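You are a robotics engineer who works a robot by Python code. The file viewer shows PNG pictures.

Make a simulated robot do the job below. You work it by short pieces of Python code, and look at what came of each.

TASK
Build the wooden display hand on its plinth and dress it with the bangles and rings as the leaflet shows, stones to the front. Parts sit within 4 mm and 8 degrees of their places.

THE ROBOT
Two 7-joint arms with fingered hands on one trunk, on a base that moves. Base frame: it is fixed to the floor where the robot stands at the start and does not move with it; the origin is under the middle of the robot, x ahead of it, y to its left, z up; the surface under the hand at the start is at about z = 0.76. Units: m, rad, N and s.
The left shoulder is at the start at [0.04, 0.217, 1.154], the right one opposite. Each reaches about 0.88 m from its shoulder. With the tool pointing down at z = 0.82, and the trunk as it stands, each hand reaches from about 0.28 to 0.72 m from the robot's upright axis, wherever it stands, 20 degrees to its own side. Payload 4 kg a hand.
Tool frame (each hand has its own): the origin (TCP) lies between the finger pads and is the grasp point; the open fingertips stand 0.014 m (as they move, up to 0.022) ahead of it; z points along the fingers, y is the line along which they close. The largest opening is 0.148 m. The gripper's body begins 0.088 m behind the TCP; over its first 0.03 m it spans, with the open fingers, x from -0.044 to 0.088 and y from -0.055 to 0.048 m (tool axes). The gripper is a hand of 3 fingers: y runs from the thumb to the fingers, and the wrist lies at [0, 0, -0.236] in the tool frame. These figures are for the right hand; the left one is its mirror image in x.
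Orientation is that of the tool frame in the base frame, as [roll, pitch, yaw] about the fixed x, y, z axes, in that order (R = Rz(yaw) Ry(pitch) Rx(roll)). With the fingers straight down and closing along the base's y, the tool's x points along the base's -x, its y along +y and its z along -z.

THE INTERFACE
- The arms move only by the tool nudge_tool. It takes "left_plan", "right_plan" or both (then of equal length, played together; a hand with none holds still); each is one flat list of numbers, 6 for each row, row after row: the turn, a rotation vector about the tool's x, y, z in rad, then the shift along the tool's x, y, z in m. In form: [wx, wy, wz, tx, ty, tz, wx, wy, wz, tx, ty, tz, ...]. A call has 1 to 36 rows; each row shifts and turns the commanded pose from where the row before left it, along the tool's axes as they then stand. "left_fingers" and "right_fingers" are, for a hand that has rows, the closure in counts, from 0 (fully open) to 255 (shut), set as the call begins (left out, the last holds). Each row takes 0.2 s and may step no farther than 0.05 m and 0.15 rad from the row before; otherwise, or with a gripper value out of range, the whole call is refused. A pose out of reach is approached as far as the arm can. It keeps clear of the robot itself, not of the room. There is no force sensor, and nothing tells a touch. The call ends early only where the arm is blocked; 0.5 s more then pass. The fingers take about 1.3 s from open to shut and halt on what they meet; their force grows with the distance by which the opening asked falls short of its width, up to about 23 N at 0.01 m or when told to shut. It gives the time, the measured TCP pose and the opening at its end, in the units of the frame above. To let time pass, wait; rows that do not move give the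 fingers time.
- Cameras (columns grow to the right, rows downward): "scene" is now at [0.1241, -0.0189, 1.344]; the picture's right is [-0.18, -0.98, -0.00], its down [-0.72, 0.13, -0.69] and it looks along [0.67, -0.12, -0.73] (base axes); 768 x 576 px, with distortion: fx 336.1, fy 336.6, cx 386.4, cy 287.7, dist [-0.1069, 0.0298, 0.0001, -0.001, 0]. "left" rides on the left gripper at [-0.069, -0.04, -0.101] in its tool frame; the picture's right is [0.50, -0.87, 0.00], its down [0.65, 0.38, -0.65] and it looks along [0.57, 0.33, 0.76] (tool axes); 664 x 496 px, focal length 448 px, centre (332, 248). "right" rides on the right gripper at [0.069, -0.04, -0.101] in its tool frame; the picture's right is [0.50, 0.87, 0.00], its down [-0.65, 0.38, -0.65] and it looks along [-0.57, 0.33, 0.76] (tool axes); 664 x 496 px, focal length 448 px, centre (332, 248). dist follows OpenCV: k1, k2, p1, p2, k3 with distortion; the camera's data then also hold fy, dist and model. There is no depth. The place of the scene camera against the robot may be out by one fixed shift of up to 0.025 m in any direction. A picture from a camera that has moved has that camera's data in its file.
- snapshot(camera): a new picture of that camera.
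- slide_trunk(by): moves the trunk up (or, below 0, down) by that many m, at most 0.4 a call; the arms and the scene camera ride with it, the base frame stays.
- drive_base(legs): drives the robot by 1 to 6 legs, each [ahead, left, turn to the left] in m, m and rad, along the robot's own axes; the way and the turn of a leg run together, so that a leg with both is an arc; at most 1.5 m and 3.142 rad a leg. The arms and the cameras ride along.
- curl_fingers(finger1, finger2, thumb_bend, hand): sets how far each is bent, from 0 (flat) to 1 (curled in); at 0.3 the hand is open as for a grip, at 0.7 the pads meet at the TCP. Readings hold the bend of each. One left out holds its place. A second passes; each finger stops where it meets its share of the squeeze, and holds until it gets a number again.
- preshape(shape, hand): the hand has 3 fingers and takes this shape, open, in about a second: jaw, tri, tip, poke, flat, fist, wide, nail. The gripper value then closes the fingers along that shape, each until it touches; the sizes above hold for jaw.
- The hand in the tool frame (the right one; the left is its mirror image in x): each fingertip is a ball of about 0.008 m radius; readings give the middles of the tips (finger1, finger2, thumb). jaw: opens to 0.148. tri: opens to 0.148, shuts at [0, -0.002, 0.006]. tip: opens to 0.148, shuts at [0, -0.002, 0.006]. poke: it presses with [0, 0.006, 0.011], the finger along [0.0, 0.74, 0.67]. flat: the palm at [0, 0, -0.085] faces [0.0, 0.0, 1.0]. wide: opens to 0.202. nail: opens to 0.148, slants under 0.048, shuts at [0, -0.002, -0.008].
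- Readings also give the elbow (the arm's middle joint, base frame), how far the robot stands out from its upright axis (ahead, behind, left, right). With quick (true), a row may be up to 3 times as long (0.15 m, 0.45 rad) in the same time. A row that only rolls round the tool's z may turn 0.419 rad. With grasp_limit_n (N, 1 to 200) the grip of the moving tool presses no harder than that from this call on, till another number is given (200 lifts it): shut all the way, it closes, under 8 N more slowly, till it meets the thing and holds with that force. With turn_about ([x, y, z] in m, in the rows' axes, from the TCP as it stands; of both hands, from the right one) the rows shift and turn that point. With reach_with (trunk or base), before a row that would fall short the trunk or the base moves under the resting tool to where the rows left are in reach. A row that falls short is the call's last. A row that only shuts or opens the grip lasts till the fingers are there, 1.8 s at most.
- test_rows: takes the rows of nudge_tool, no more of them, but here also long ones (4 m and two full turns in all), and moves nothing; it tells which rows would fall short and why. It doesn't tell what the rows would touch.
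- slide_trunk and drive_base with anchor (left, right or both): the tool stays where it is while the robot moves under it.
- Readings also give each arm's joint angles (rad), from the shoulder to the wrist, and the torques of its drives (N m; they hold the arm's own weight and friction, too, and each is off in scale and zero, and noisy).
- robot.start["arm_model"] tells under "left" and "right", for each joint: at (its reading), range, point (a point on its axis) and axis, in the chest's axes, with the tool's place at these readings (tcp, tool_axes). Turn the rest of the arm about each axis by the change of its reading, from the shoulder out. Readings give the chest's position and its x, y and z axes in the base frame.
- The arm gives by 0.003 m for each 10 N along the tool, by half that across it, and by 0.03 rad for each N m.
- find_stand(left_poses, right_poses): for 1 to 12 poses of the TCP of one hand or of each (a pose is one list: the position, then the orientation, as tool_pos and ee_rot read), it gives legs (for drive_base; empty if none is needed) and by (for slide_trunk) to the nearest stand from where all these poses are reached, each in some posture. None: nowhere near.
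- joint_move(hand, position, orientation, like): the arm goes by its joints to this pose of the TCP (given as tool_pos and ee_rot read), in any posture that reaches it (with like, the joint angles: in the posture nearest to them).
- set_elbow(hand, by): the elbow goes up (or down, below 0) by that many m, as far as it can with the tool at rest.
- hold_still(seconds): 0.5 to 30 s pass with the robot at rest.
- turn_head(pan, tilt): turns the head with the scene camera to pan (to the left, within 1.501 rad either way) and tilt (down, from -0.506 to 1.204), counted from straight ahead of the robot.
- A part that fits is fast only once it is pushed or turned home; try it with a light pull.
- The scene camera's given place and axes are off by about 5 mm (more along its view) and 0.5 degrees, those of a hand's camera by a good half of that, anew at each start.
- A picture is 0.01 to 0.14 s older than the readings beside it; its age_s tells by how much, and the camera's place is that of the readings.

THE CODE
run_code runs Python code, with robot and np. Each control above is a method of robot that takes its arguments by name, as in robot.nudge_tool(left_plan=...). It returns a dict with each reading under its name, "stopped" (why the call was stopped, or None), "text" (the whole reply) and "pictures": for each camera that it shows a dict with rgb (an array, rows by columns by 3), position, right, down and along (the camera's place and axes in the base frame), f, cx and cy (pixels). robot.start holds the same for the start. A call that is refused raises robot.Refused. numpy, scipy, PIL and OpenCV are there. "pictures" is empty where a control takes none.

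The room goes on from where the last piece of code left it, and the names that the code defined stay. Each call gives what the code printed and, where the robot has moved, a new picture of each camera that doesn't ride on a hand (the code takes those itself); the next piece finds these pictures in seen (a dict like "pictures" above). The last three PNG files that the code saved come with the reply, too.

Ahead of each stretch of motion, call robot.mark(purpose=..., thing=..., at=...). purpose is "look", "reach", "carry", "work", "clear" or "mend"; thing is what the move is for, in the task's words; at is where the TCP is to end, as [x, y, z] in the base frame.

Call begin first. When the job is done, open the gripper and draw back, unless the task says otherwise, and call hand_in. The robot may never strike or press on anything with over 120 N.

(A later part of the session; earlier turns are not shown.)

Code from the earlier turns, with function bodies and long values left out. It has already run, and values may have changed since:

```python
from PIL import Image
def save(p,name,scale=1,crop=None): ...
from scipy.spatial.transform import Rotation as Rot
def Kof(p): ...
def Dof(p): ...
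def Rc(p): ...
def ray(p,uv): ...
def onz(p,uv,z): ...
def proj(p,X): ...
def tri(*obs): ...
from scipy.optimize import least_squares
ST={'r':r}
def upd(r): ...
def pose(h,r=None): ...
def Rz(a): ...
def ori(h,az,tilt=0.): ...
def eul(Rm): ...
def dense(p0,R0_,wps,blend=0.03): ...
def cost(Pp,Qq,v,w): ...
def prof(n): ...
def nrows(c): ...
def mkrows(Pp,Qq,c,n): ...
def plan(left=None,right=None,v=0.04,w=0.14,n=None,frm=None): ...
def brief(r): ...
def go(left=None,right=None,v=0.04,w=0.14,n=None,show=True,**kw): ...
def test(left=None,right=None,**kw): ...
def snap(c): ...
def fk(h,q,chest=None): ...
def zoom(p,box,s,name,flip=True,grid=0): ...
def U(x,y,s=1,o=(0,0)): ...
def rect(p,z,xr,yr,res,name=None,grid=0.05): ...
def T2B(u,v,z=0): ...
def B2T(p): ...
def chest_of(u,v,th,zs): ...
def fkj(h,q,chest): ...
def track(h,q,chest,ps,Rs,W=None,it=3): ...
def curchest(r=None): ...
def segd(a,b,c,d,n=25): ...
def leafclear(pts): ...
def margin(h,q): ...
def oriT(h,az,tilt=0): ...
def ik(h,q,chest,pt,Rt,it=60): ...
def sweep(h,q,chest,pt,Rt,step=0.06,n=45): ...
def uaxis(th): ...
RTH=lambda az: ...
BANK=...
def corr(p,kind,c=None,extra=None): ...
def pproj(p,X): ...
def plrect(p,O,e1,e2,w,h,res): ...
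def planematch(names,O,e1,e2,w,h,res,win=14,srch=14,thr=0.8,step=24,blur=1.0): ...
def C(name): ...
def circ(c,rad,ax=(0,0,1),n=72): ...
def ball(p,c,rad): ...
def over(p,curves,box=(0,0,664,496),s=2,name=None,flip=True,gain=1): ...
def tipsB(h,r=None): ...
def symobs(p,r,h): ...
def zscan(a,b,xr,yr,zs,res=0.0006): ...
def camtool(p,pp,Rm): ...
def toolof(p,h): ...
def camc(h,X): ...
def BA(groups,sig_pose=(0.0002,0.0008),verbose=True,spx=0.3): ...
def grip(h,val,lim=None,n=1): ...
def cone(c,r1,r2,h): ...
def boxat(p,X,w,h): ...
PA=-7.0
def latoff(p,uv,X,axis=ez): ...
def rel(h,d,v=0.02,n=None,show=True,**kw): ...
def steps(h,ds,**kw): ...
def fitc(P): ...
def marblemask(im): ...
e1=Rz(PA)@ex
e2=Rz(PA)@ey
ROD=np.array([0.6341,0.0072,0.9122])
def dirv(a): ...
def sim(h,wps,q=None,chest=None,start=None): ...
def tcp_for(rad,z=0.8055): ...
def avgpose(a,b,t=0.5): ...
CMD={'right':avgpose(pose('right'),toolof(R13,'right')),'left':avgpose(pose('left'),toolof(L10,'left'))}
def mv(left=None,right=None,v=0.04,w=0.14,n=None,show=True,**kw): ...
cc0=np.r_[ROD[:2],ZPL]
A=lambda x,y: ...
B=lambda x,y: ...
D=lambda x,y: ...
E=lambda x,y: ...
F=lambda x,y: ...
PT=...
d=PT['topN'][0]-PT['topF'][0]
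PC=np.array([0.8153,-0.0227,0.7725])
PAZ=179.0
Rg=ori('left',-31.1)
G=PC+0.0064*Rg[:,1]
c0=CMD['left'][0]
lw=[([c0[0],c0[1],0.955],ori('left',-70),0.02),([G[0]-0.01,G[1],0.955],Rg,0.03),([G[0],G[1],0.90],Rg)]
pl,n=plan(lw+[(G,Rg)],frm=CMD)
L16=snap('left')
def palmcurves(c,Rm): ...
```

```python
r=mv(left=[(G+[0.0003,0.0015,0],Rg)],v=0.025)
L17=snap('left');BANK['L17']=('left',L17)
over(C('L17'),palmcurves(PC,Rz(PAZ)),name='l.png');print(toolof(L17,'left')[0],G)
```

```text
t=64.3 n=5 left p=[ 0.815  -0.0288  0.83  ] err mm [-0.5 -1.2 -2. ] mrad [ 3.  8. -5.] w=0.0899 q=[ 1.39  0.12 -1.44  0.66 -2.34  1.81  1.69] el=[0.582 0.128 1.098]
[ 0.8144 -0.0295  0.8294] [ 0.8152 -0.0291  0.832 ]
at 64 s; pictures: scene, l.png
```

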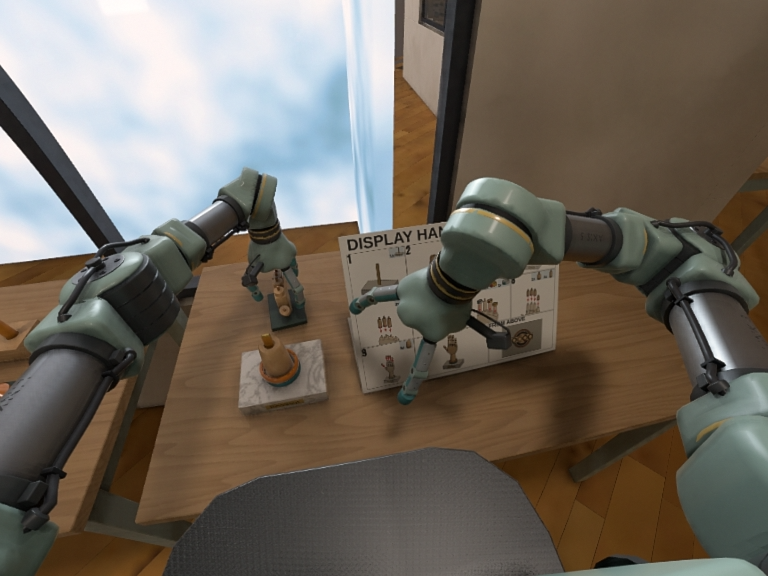

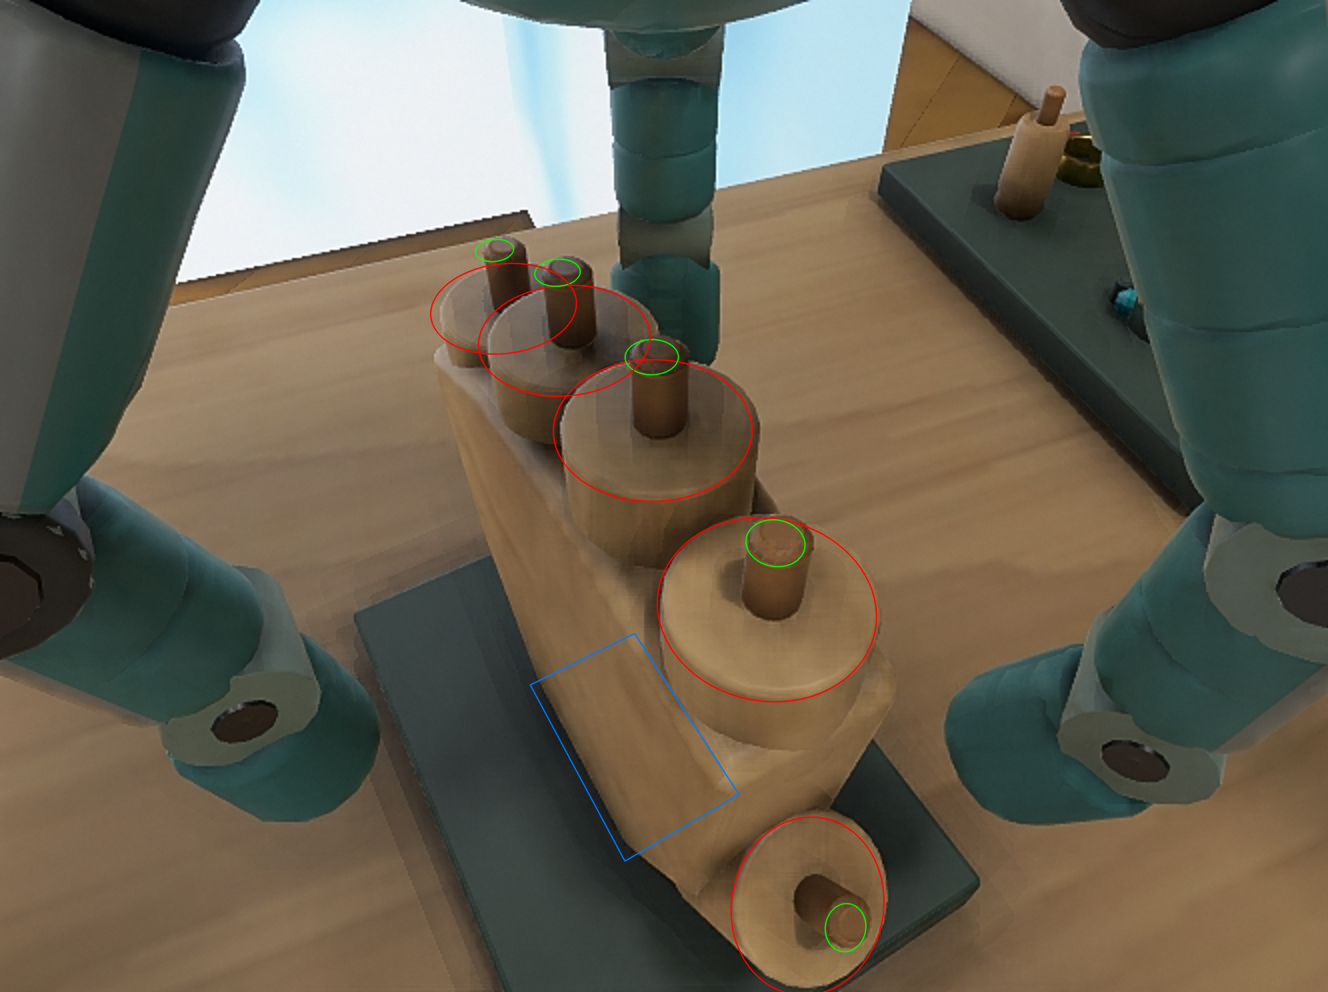

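```python
r=grip('left',255,20)
L18=snap('left');BANK['L18']=('left',L18)
robot.mark(purpose="carry", thing="palm", at=[0.6277,0.008,0.942])
r=mv(left=[(CMD['left'][0]+[0,0,0.05],None)],v=0.015)
L19=snap('left');BANK['L19']=('left',L19);print(r['left_fingertips'])
zoom(L18,(0,0,664,496),2,'l0.png');zoom(L19,(0,0,664,496),2,'l.png')
```

```text
t 66.9 None left p [0.8151, -0.0289, 0.8297] w 0.0311 [[-0.0159, 0.0098, 0.0043], [0.0151, 0.0111, 0.0052], [0.0003, -0.0253, 0.0064]]
t=68.6 n=5 left p=[ 0.8157 -0.0292  0.8816] err mm [ 0.2 -1.6 -0.4] mrad [ 3.  8. -5.] w=0.0276 q=[ 1.48  0.15 -1.46  0.73 -2.32  1.9   1.68] el=[0.587 0.139 1.125]
[[-0.006, 0.0098, 0.0015], [0.0066, 0.0103, 0.0019], [-0.0001, -0.024, 0.0061]]
at 69 s; pictures: scene, l0.png, l.png
```

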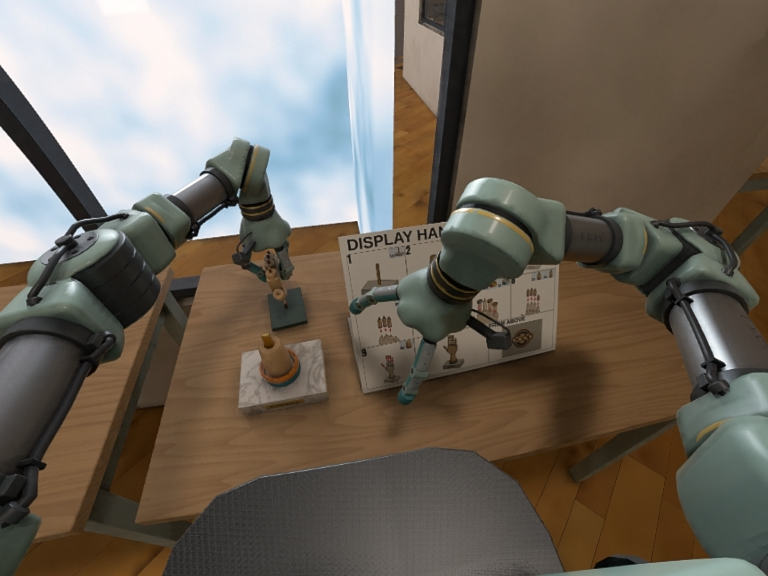

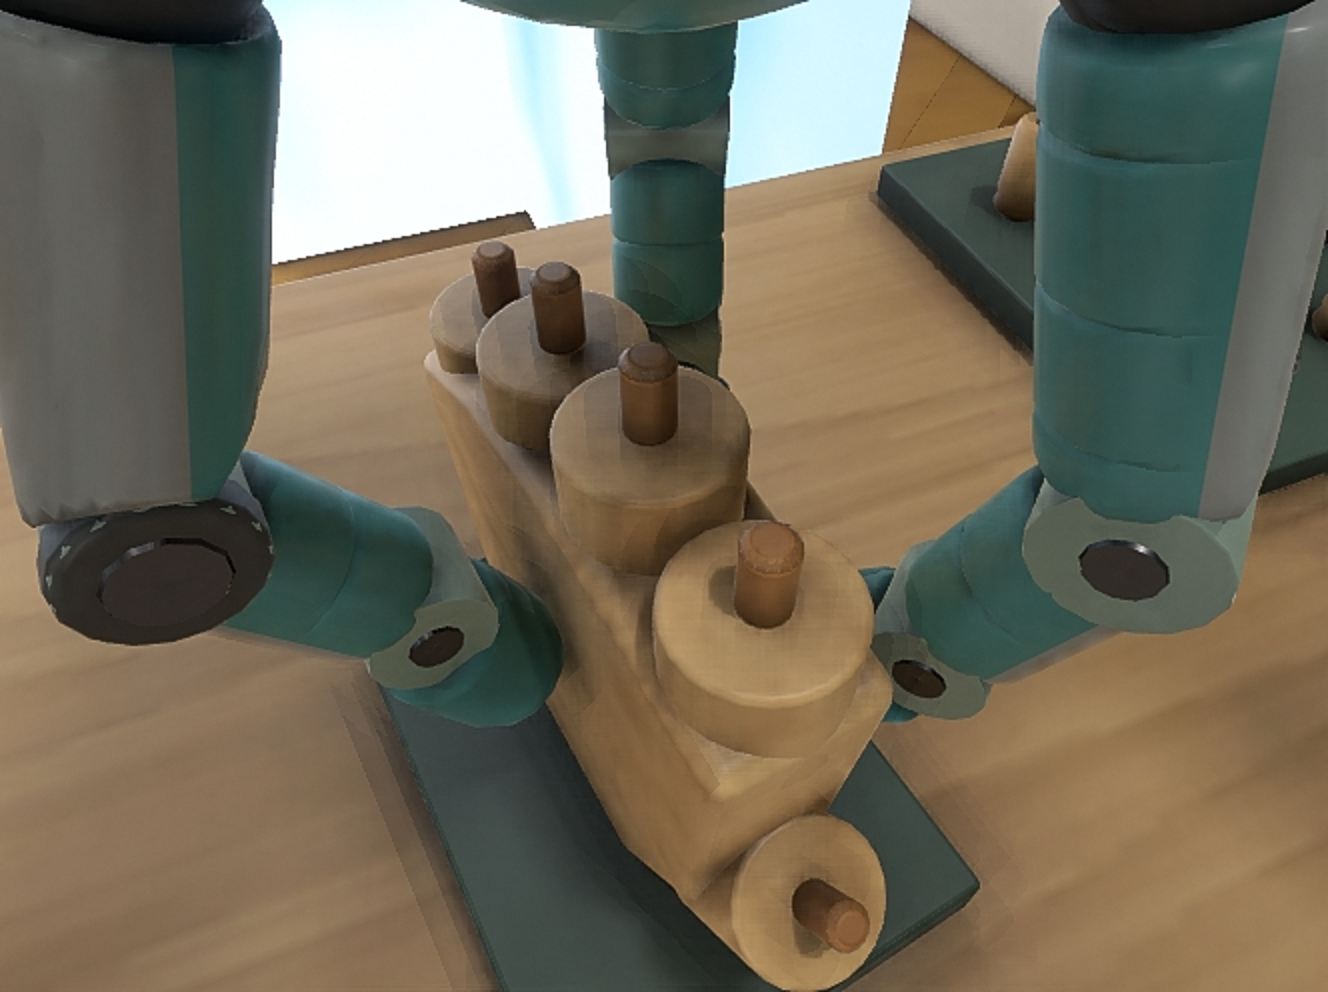

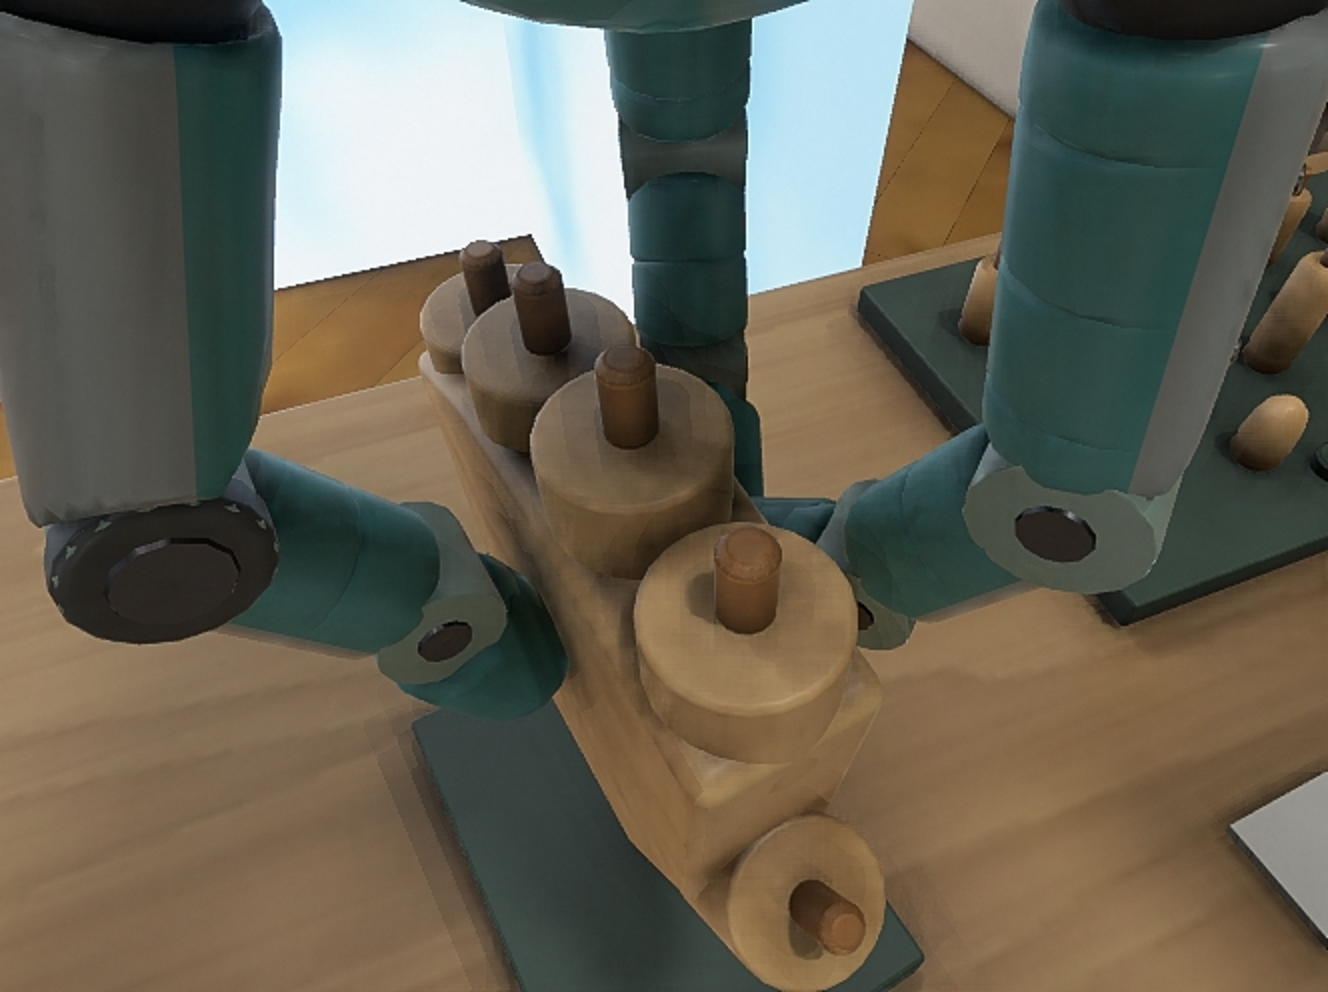

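```python
kn=['little','ring','mid','idx','thumb']
obsP={'L17':[U(x,y,2) for x,y in [(502,246),(565,267),(659,350),(777,538),(847,921)]],
 'L16':[U(x,y,2) for x,y in [(541,558),(588,613),(649,705),(722,838)]],
 'L2b':[A(*a)[1] for a in [(298,128),(455,143),(624,202),(806,320),(997,693)]],
 'L11':[B(*a)[1] for a in [(124,291),(336,159),(565,83),(808,94),(1104,456)]],
 'L1':[E(*a)[1] for a in [(481,97),(545,93),(617,110),(694,176),(786,413)]]}
def f(x):
    pts=np.array([[-0.033*x[9],0,x[0]],[-0.011*x[9],0,x[1]],[0.011*x[9],0,x[2]],[0.033*x[9],0,x[3]],[x[4],0,x[5]]]);W=np.r_[x[6:8],0.7725]+pts@Rz(x[8]).T;out=[]
    for i,(n,uv) in enumerate(obsP.items()):
        e=x[10+6*i:16+6*i];out+=list((pproj(corr(C(n),'left',np.zeros(6),e),W[:len(uv)])-uv).ravel()/0.4)+list(e/([0.0006]*3+[0.0015]*3))
    return np.array(out)
s=least_squares(f,np.r_[0.0904,0.1003,0.1041,0.099,0.0545,0.051,PC[:2],PAZ,1,np.zeros(30)],x_scale=np.r_[[1e-3]*8,1,0.01,[1e-3]*30]);x=s.x;print(x[:10],np.sqrt((s.fun**2).mean()))
PEG=np.array([[-0.033*x[9],0,x[0]],[-0.011*x[9],0,x[1]],[0.011*x[9],0,x[2]],[0.033*x[9],0,x[3]],[x[4],0,x[5]]])
def pnp(obs,c0,R0_):
    "obs: list of (picture, model point, uv)"
    def f(x):
        Rm=Rot.from_rotvec(x[3:]).as_matrix()@R0_;return np.concatenate([pproj(p,c0+x[:3]+Rm@X)[0]-uv for p,X,uv in obs])
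    s=least_squares(f,np.zeros(6),x_scale=[1e-3]*3+[1e-2]*3);return c0+s.x[:3],Rot.from_rotvec(s.x[3:]).as_matrix()@R0_,np.degrees(s.x[3:]),np.abs(s.fun).max()
for n,uv in (('L17',[(502,246),(565,267),(659,350),(777,538),(847,921)]),('L18',[(493,250),(556,272),(648,355),(771,543),(846,920)]),('L19',[(482,249),(538,272),(624,356),(747,544),(844,921)])):
    c,Rm,dg,e=pnp([(C(n),X,U(*a,2)) for X,a in zip(PEG,uv)],PC+[0,0,0.05*(n=='L19')],Rz(PAZ));tp,Rt=toolof(BANK[n][1],'left');print(n,c,dg,e,'in tool',Rt.T@(c-tp))
PinT=(Rt.T@(c-tp),Rt.T@Rm)
```

```text
[  0.0907   0.1007   0.1045   0.0993   0.0549   0.0518   0.8153  -0.0228 178.4513   0.9965] 0.6331782034319982
L17 [ 0.8156 -0.0237  0.7725] [-0.0109 -0.0401 -0.6333] 0.7541702621904847 in tool [ 0.0014 -0.0058  0.0569]
L18 [ 0.8159 -0.0238  0.7719] [-0.6377 -0.1429  0.0315] 0.4262988997733146 in tool [ 0.0017 -0.0057  0.0572]
L19 [ 0.8169 -0.025   0.8239] [-3.0169  0.3903 -0.5555] 0.45395133838383117 in tool [ 0.0011 -0.0037  0.0563]
at 69 s; pictures: none, as the robot has not moved
```

```python
def toolfor(c,Rm,rel_): 
    Rt=Rm@rel_[1].T;return np.array(c)-Rt@rel_[0],Rt
RP=Rz(PA+90);tg,Rt=toolfor(np.r_[ROD[:2],0.922],RP,PinT);print(tg)
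CMD['left']=avgpose(pose('left'),toolof(L19,'left'))
c0=CMD['left'][0]
lw=[([c0[0]-0.01,c0[1]+0.005,0.96],ori('left',-45),0.05),(tg+[0.03,0.0,0.025],Rz(12)@Rt,0.02),(tg,Rt)]
sim('left',lw)
r=mv(left=lw,v=0.03,w=0.12);print(r['left_fingertips'])
L20=snap('left');R20=snap('right');S6=snap('scene');BANK.update(L20=('left',L20),R20=('right',R20),S6=('scene',S6))
zoom(L20,(0,0,664,496),2,'l.png');zoom(R20,(120,20,360,300),5,'r.png')
```

```text
[0.6275 0.0091 0.9781]
left end q [ 1.69  0.56 -1.56  1.91 -2.14  1.95  0.77] min margin [1.24 0.55 1.01 0.6  0.54 0.83 1.32] elbow [0.572 0.286 1.2  ] leaf 0.189
t=73.1 n=16 left p=[0.6258 0.0091 0.9792] err mm [-1.7 -0.   1.1] mrad [1. 2. 7.] w=0.0276 q=[ 1.68  0.56 -1.52  1.93 -2.17  2.    0.77] el=[0.572 0.288 1.198]
[[-0.006, 0.0098, 0.0015], [0.0064, 0.0105, 0.0007], [-0.0001, -0.024, 0.0061]]
at 73 s; pictures: scene, l.png, r.png
```

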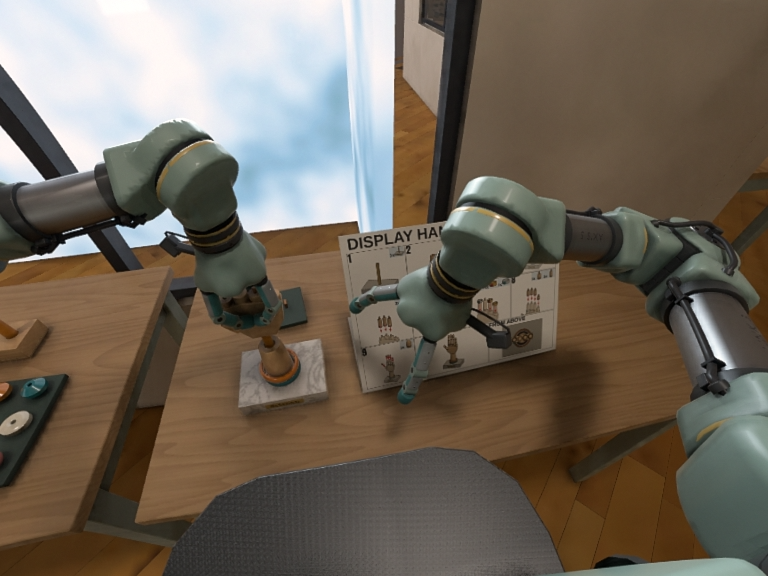

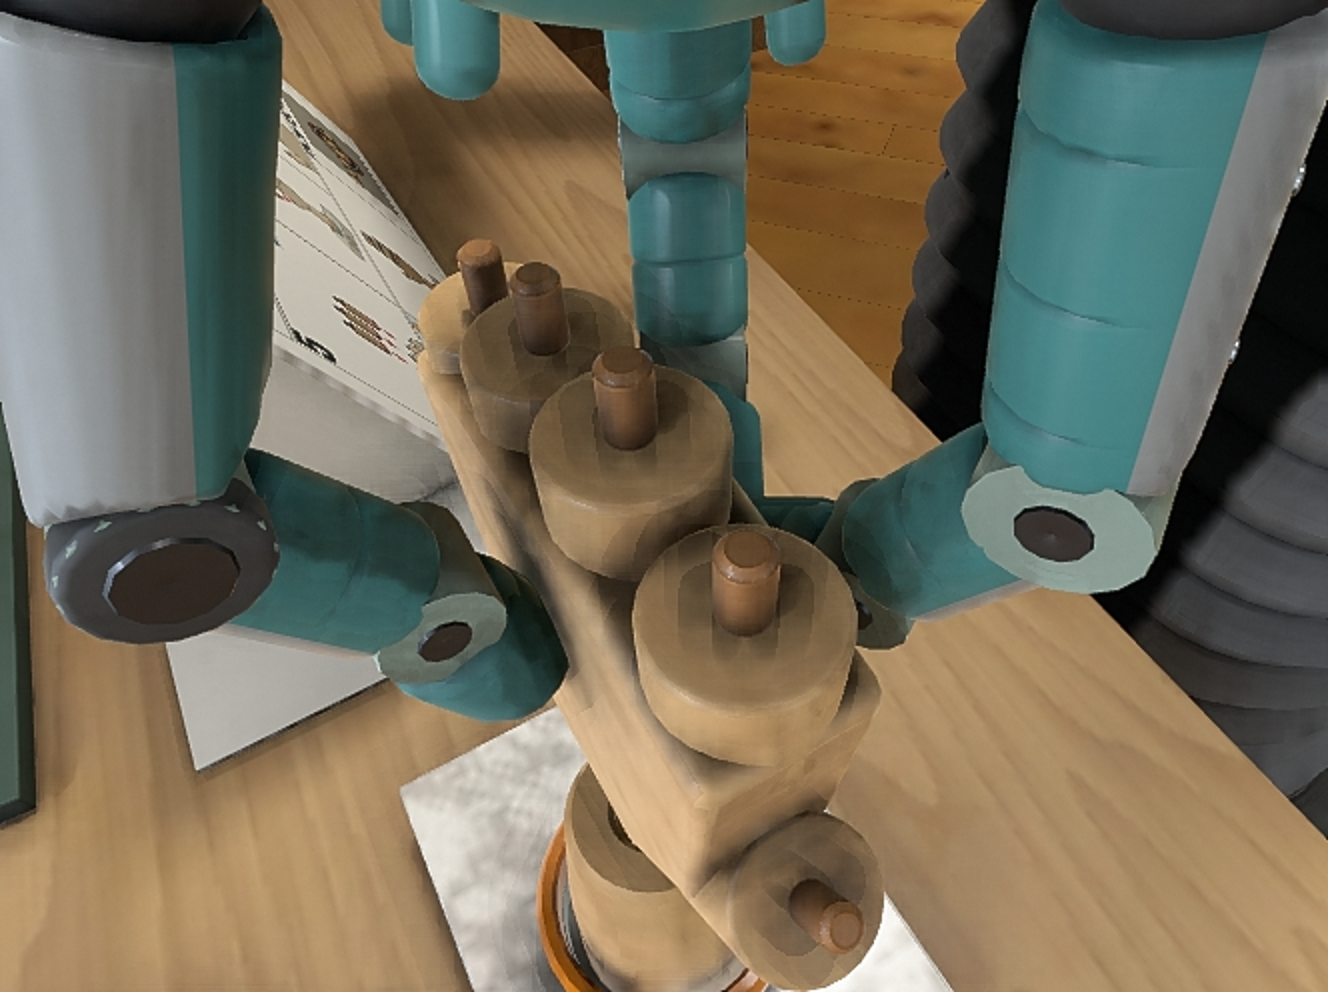

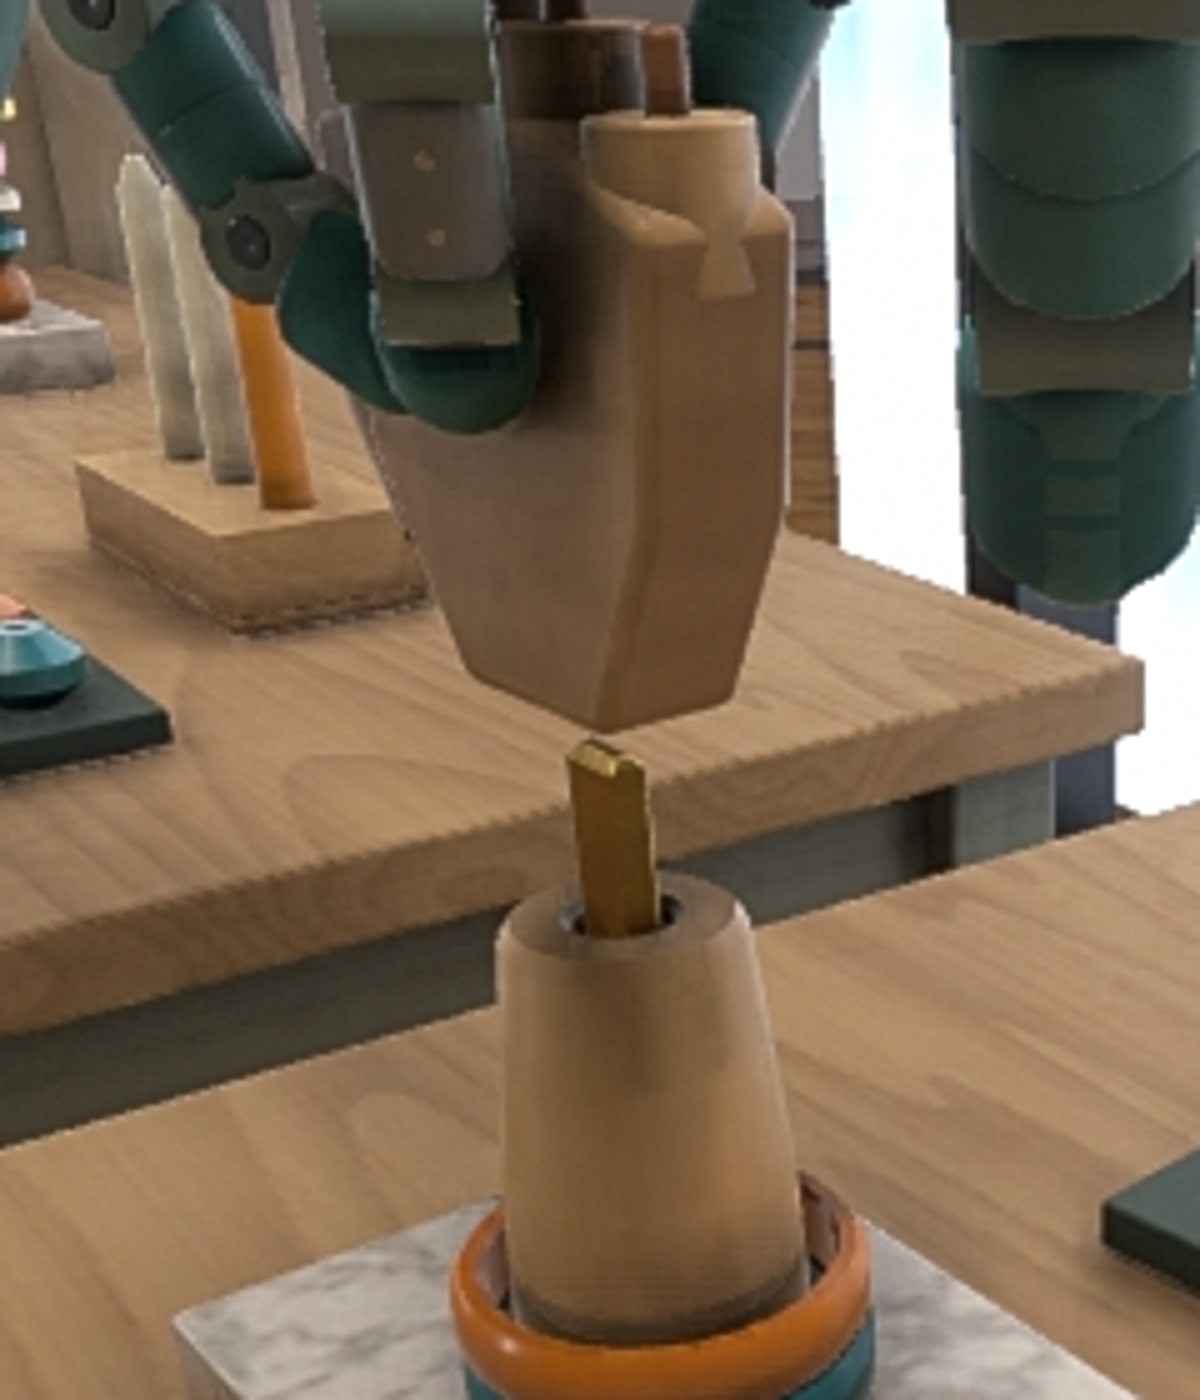

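```python
p=C('L20');uv=[(480,249),(536,273),(622,358),(746,547),(843,922)]
c,Rm,dg,e=pnp([(p,X,U(*a,2)) for X,a in zip(PEG,uv)],np.r_[ROD[:2],0.922],RP);print(c-ROD,dg,e)
pR=C('R20');o=(120,20)
n1,a1=latoff(pR,U(601,685,5,o),ROD);_,b1=latoff(pR,U(607,765,5,o),ROD);print(n1,a1-b1,a1,b1,n1@(c-ROD))
FA=np.array([0.6345,0.0079,0.8844])
def rodcurves(): return [(np.array([np.r_[ROD[:2],z]+a*0.003*e1+b*0.0065*e2 for a,b in [(1,1),(1,-1),(-1,-1),(-1,1),(1,1)]]),3) for z in (0.910,0.8844)]
pl_c=(np.array([cc0+a*0.0595*e1+b*0.0795*e2 for a,b in [(1,1),(1,-1),(-1,-1),(-1,1),(1,1)]]),4)
over(p,[(circ(FA,0.018),0),(circ(FA,0.0095),0),pl_c]+palmcurves(c,Rm)[-1:]+rodcurves(),(190,330,470,496),6,'l.png')
over(pR,[(circ(FA,0.018),0),pl_c]+palmcurves(c,Rm)+rodcurves(),(170,20,320,240),7,'r.png',gain=1.3)
```

```text
[-0.0027 -0.0014  0.0096] [-0.1652  0.2888  0.2434] 0.45671824754634827
[ 0.8095 -0.5872  0.    ] 0.0003639546146095954 0.0010336724278233326 0.0006697178132137371 -0.0013657302813027891
at 73 s; pictures: l.png, r.png
```

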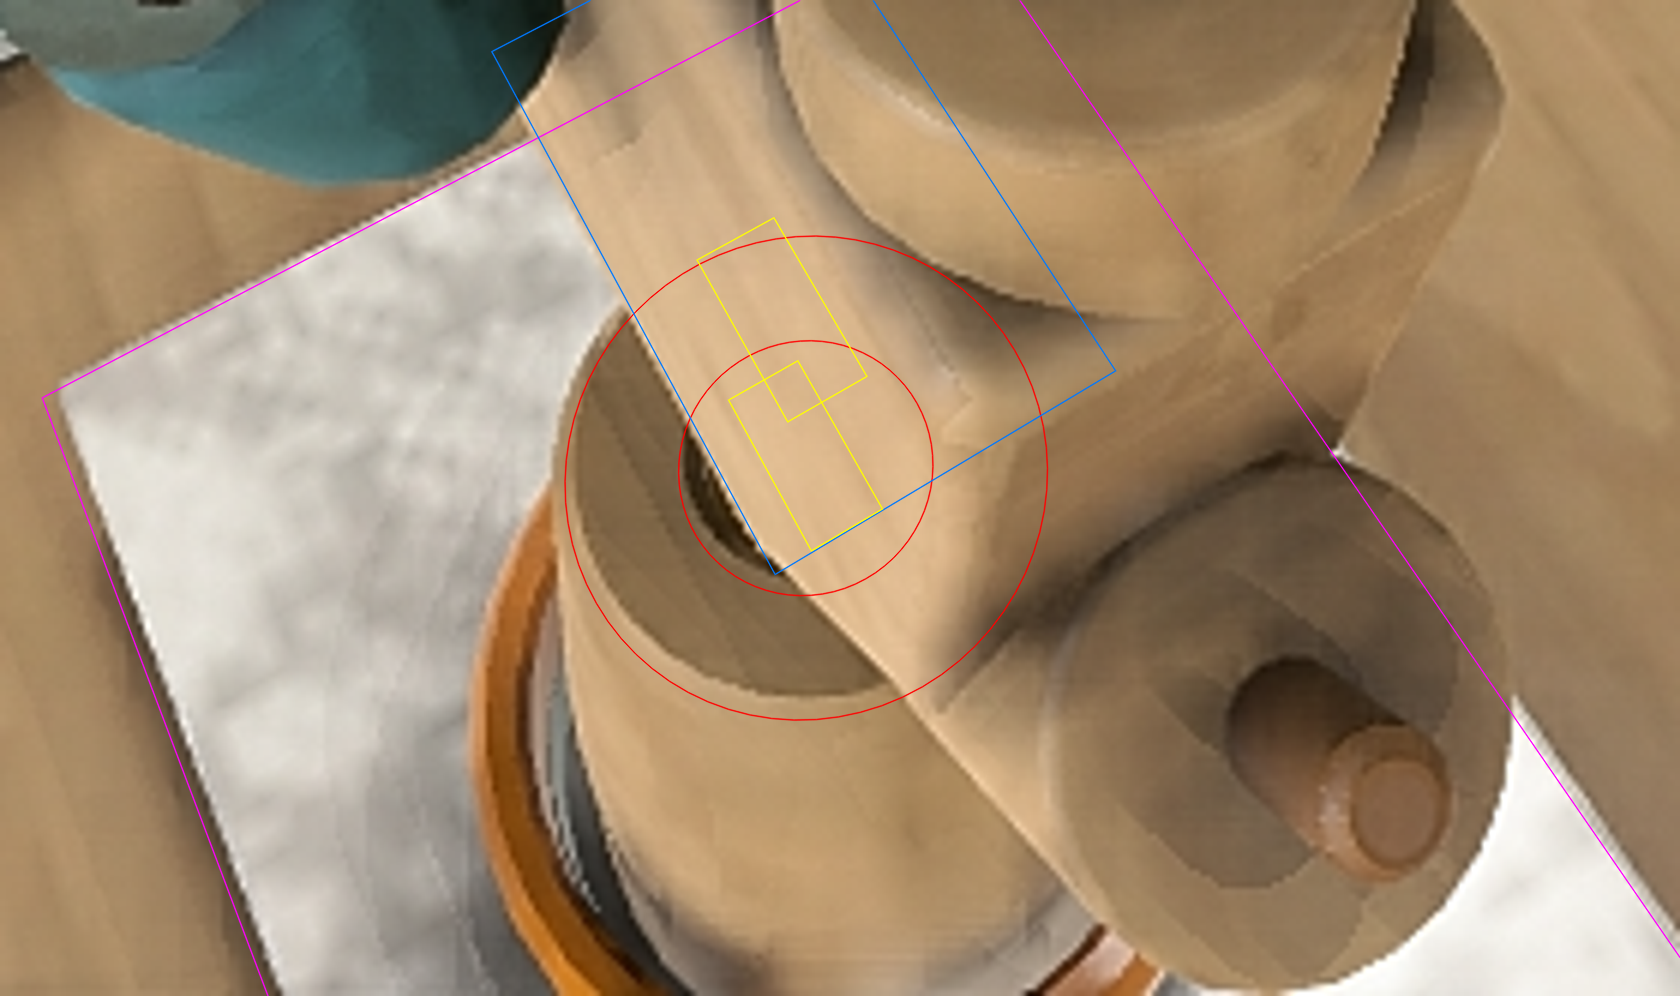

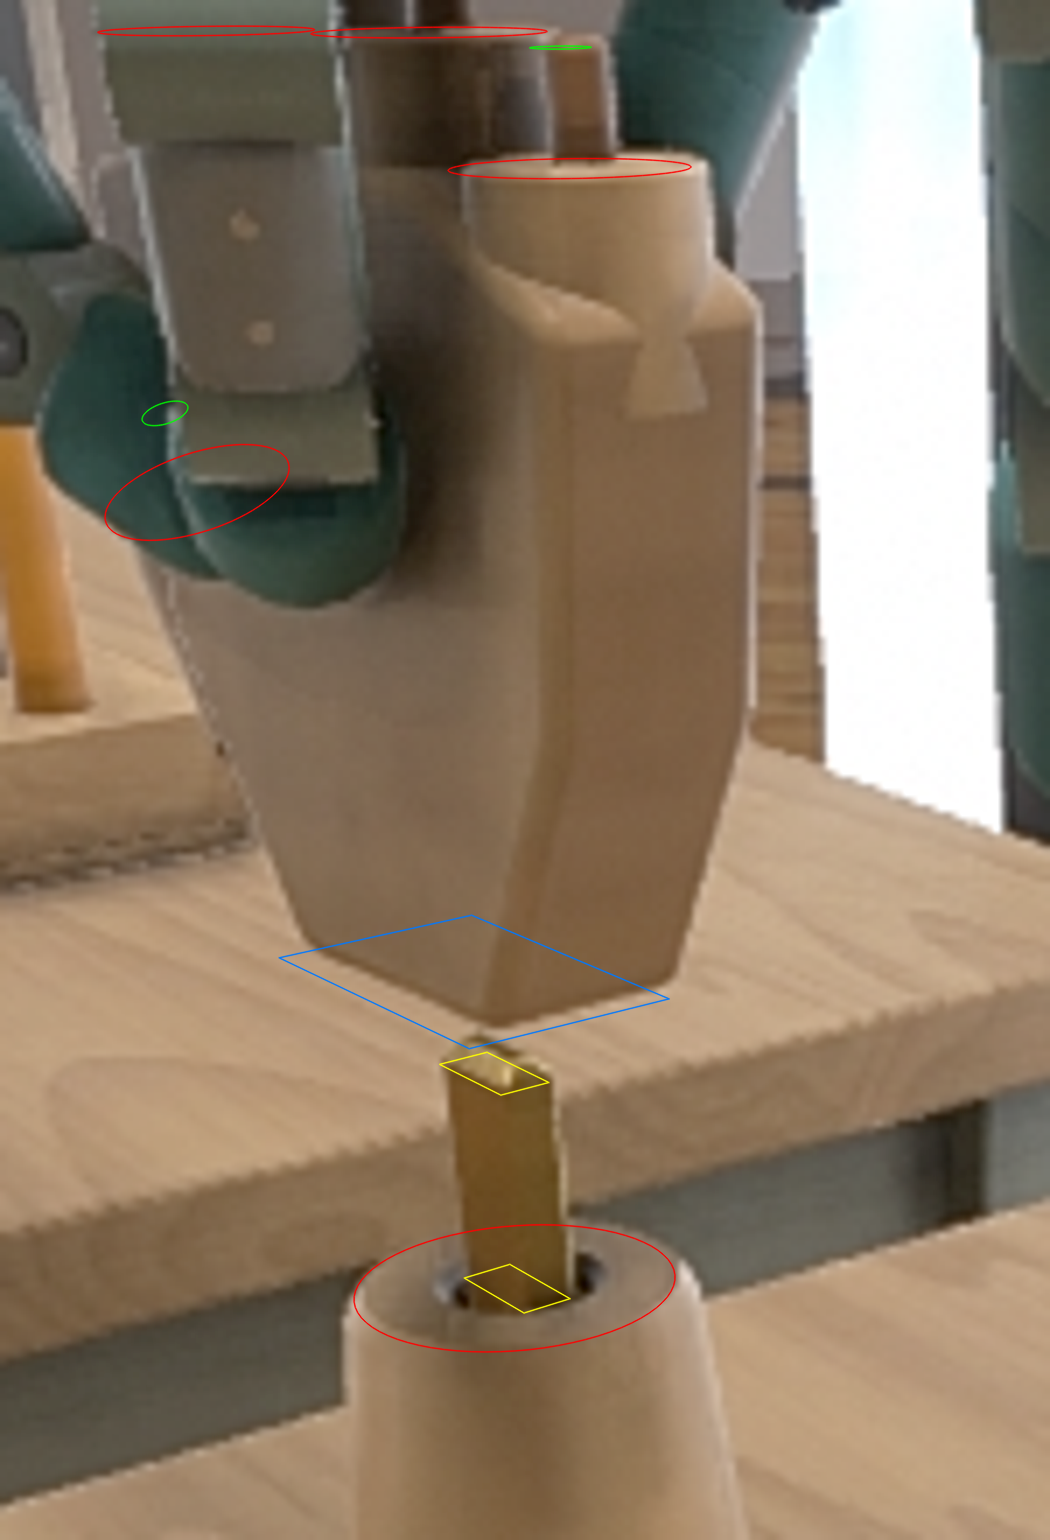

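```python
r=mv(left=[(CMD['left'][0]+[0.0003,0.001,-0.008],None)],n=3)
L21=snap('left');R21=snap('right');BANK.update(L21=('left',L21),R21=('right',R21))
p=C('L21');tp,Rt=toolof(L20,'left');PinT=(Rt.T@(c-tp),Rt.T@Rm);tp,Rt=toolof(L21,'left');c=tp+Rt@PinT[0];Rm=Rt@PinT[1];print(c-ROD)
over(p,[(circ(FA,0.018),0),(circ(FA,0.0095),0),pl_c]+palmcurves(c,Rm)[-1:]+rodcurves(),(190,330,470,496),6,'l.png')
over(C('R21'),[(circ(FA,0.018),0),pl_c]+rodcurves(),(190,120,300,240),10,'r.png',gain=1.3)
```

```text
t=74.2 n=3 left p=[0.6258 0.0101 0.9703] err mm [-2.  -0.   0.2] mrad [1. 2. 7.] w=0.0276 q=[ 1.66  0.56 -1.52  1.94 -2.18  1.99  0.78] el=[0.57  0.289 1.188]
[-0.0026  0.0021 -0.0007]
at 74 s; pictures: scene, l.png, r.png
```

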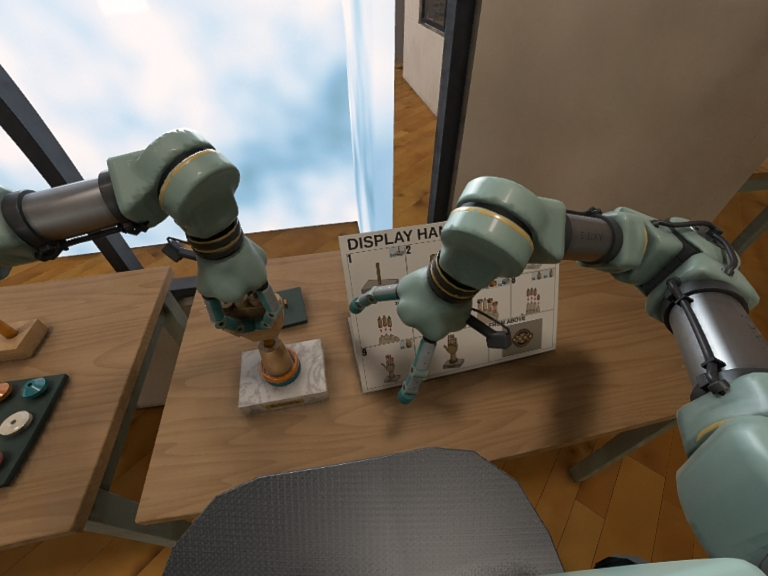

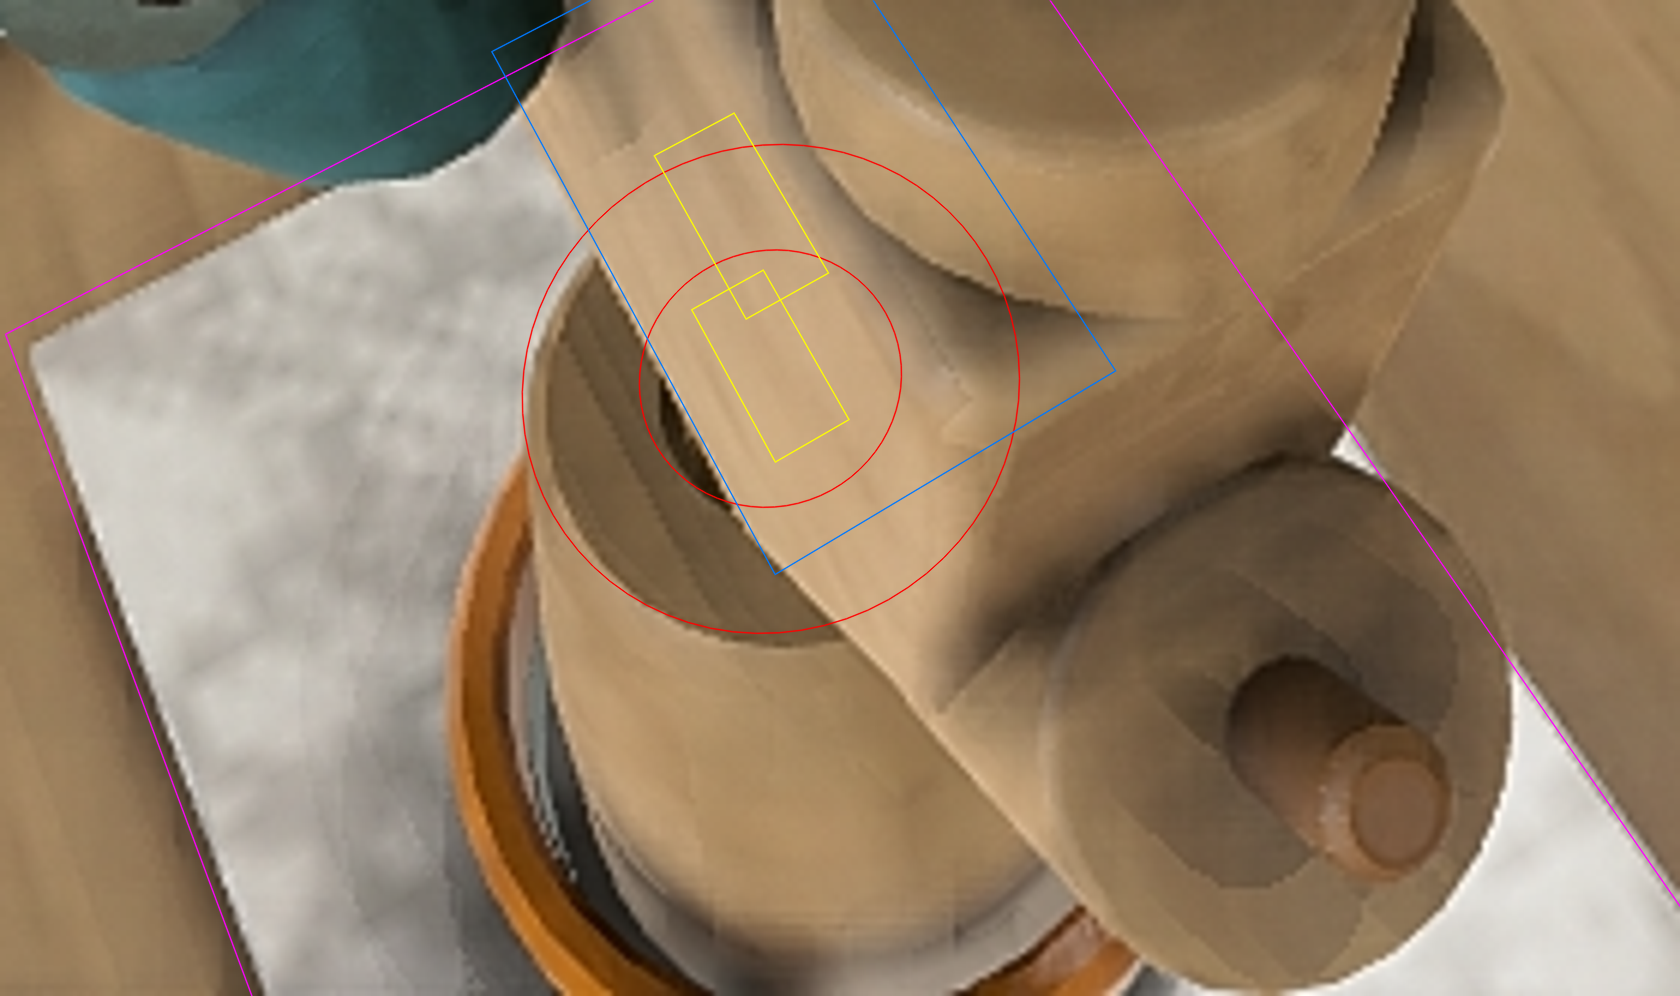

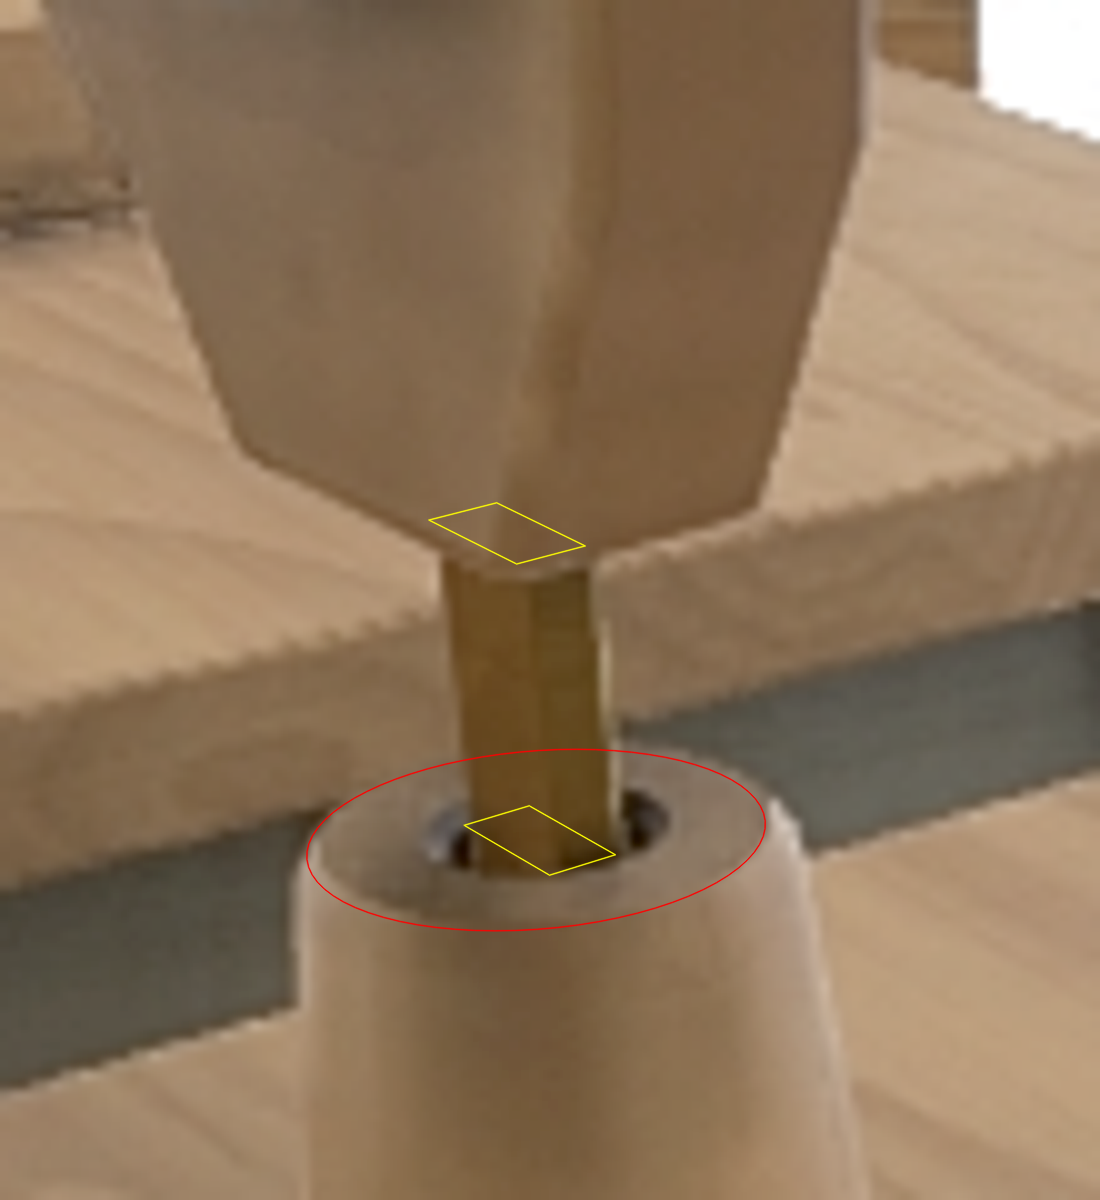

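```python
c0=CMD['left'][0];print(ST['r']['left_joint torques'])
r=mv(left=[(c0+[0.0012,0.0002,-0.001],None,0.0005),(c0+[0.0012,0.0002,-0.009],None)],n=5);print(r['left_joint torques'],r['left_fingertips'])
L22=snap('left');R22=snap('right')
a=zoom(L21,(180,100,480,496),2.5,None);b=zoom(L22,(180,100,480,496),2.5,None);Image.fromarray(np.hstack([np.array(a),np.array(b)])).save('l.png');zoom(R22,(170,30,320,240),6,'r.png')
```

```text
[17.65, -0.89, 7.64, -0.53, -0.17, -0.17, 0.07]
t=75.5 n=5 left p=[0.6278 0.0086 0.9604] err mm [-1.2 -1.7 -0.7] mrad [1. 2. 5.] w=0.0276 q=[ 1.64  0.57 -1.53  1.93 -2.19  1.97  0.78] el=[0.572 0.289 1.184]
[17.25, 0.31, 7.53, -0.92, -0.53, -0.43, 0.06] [[-0.006, 0.0098, 0.0015], [0.0064, 0.0105, 0.0007], [-0.0001, -0.024, 0.0061]]
at 75 s; pictures: scene, l.png, r.png
```

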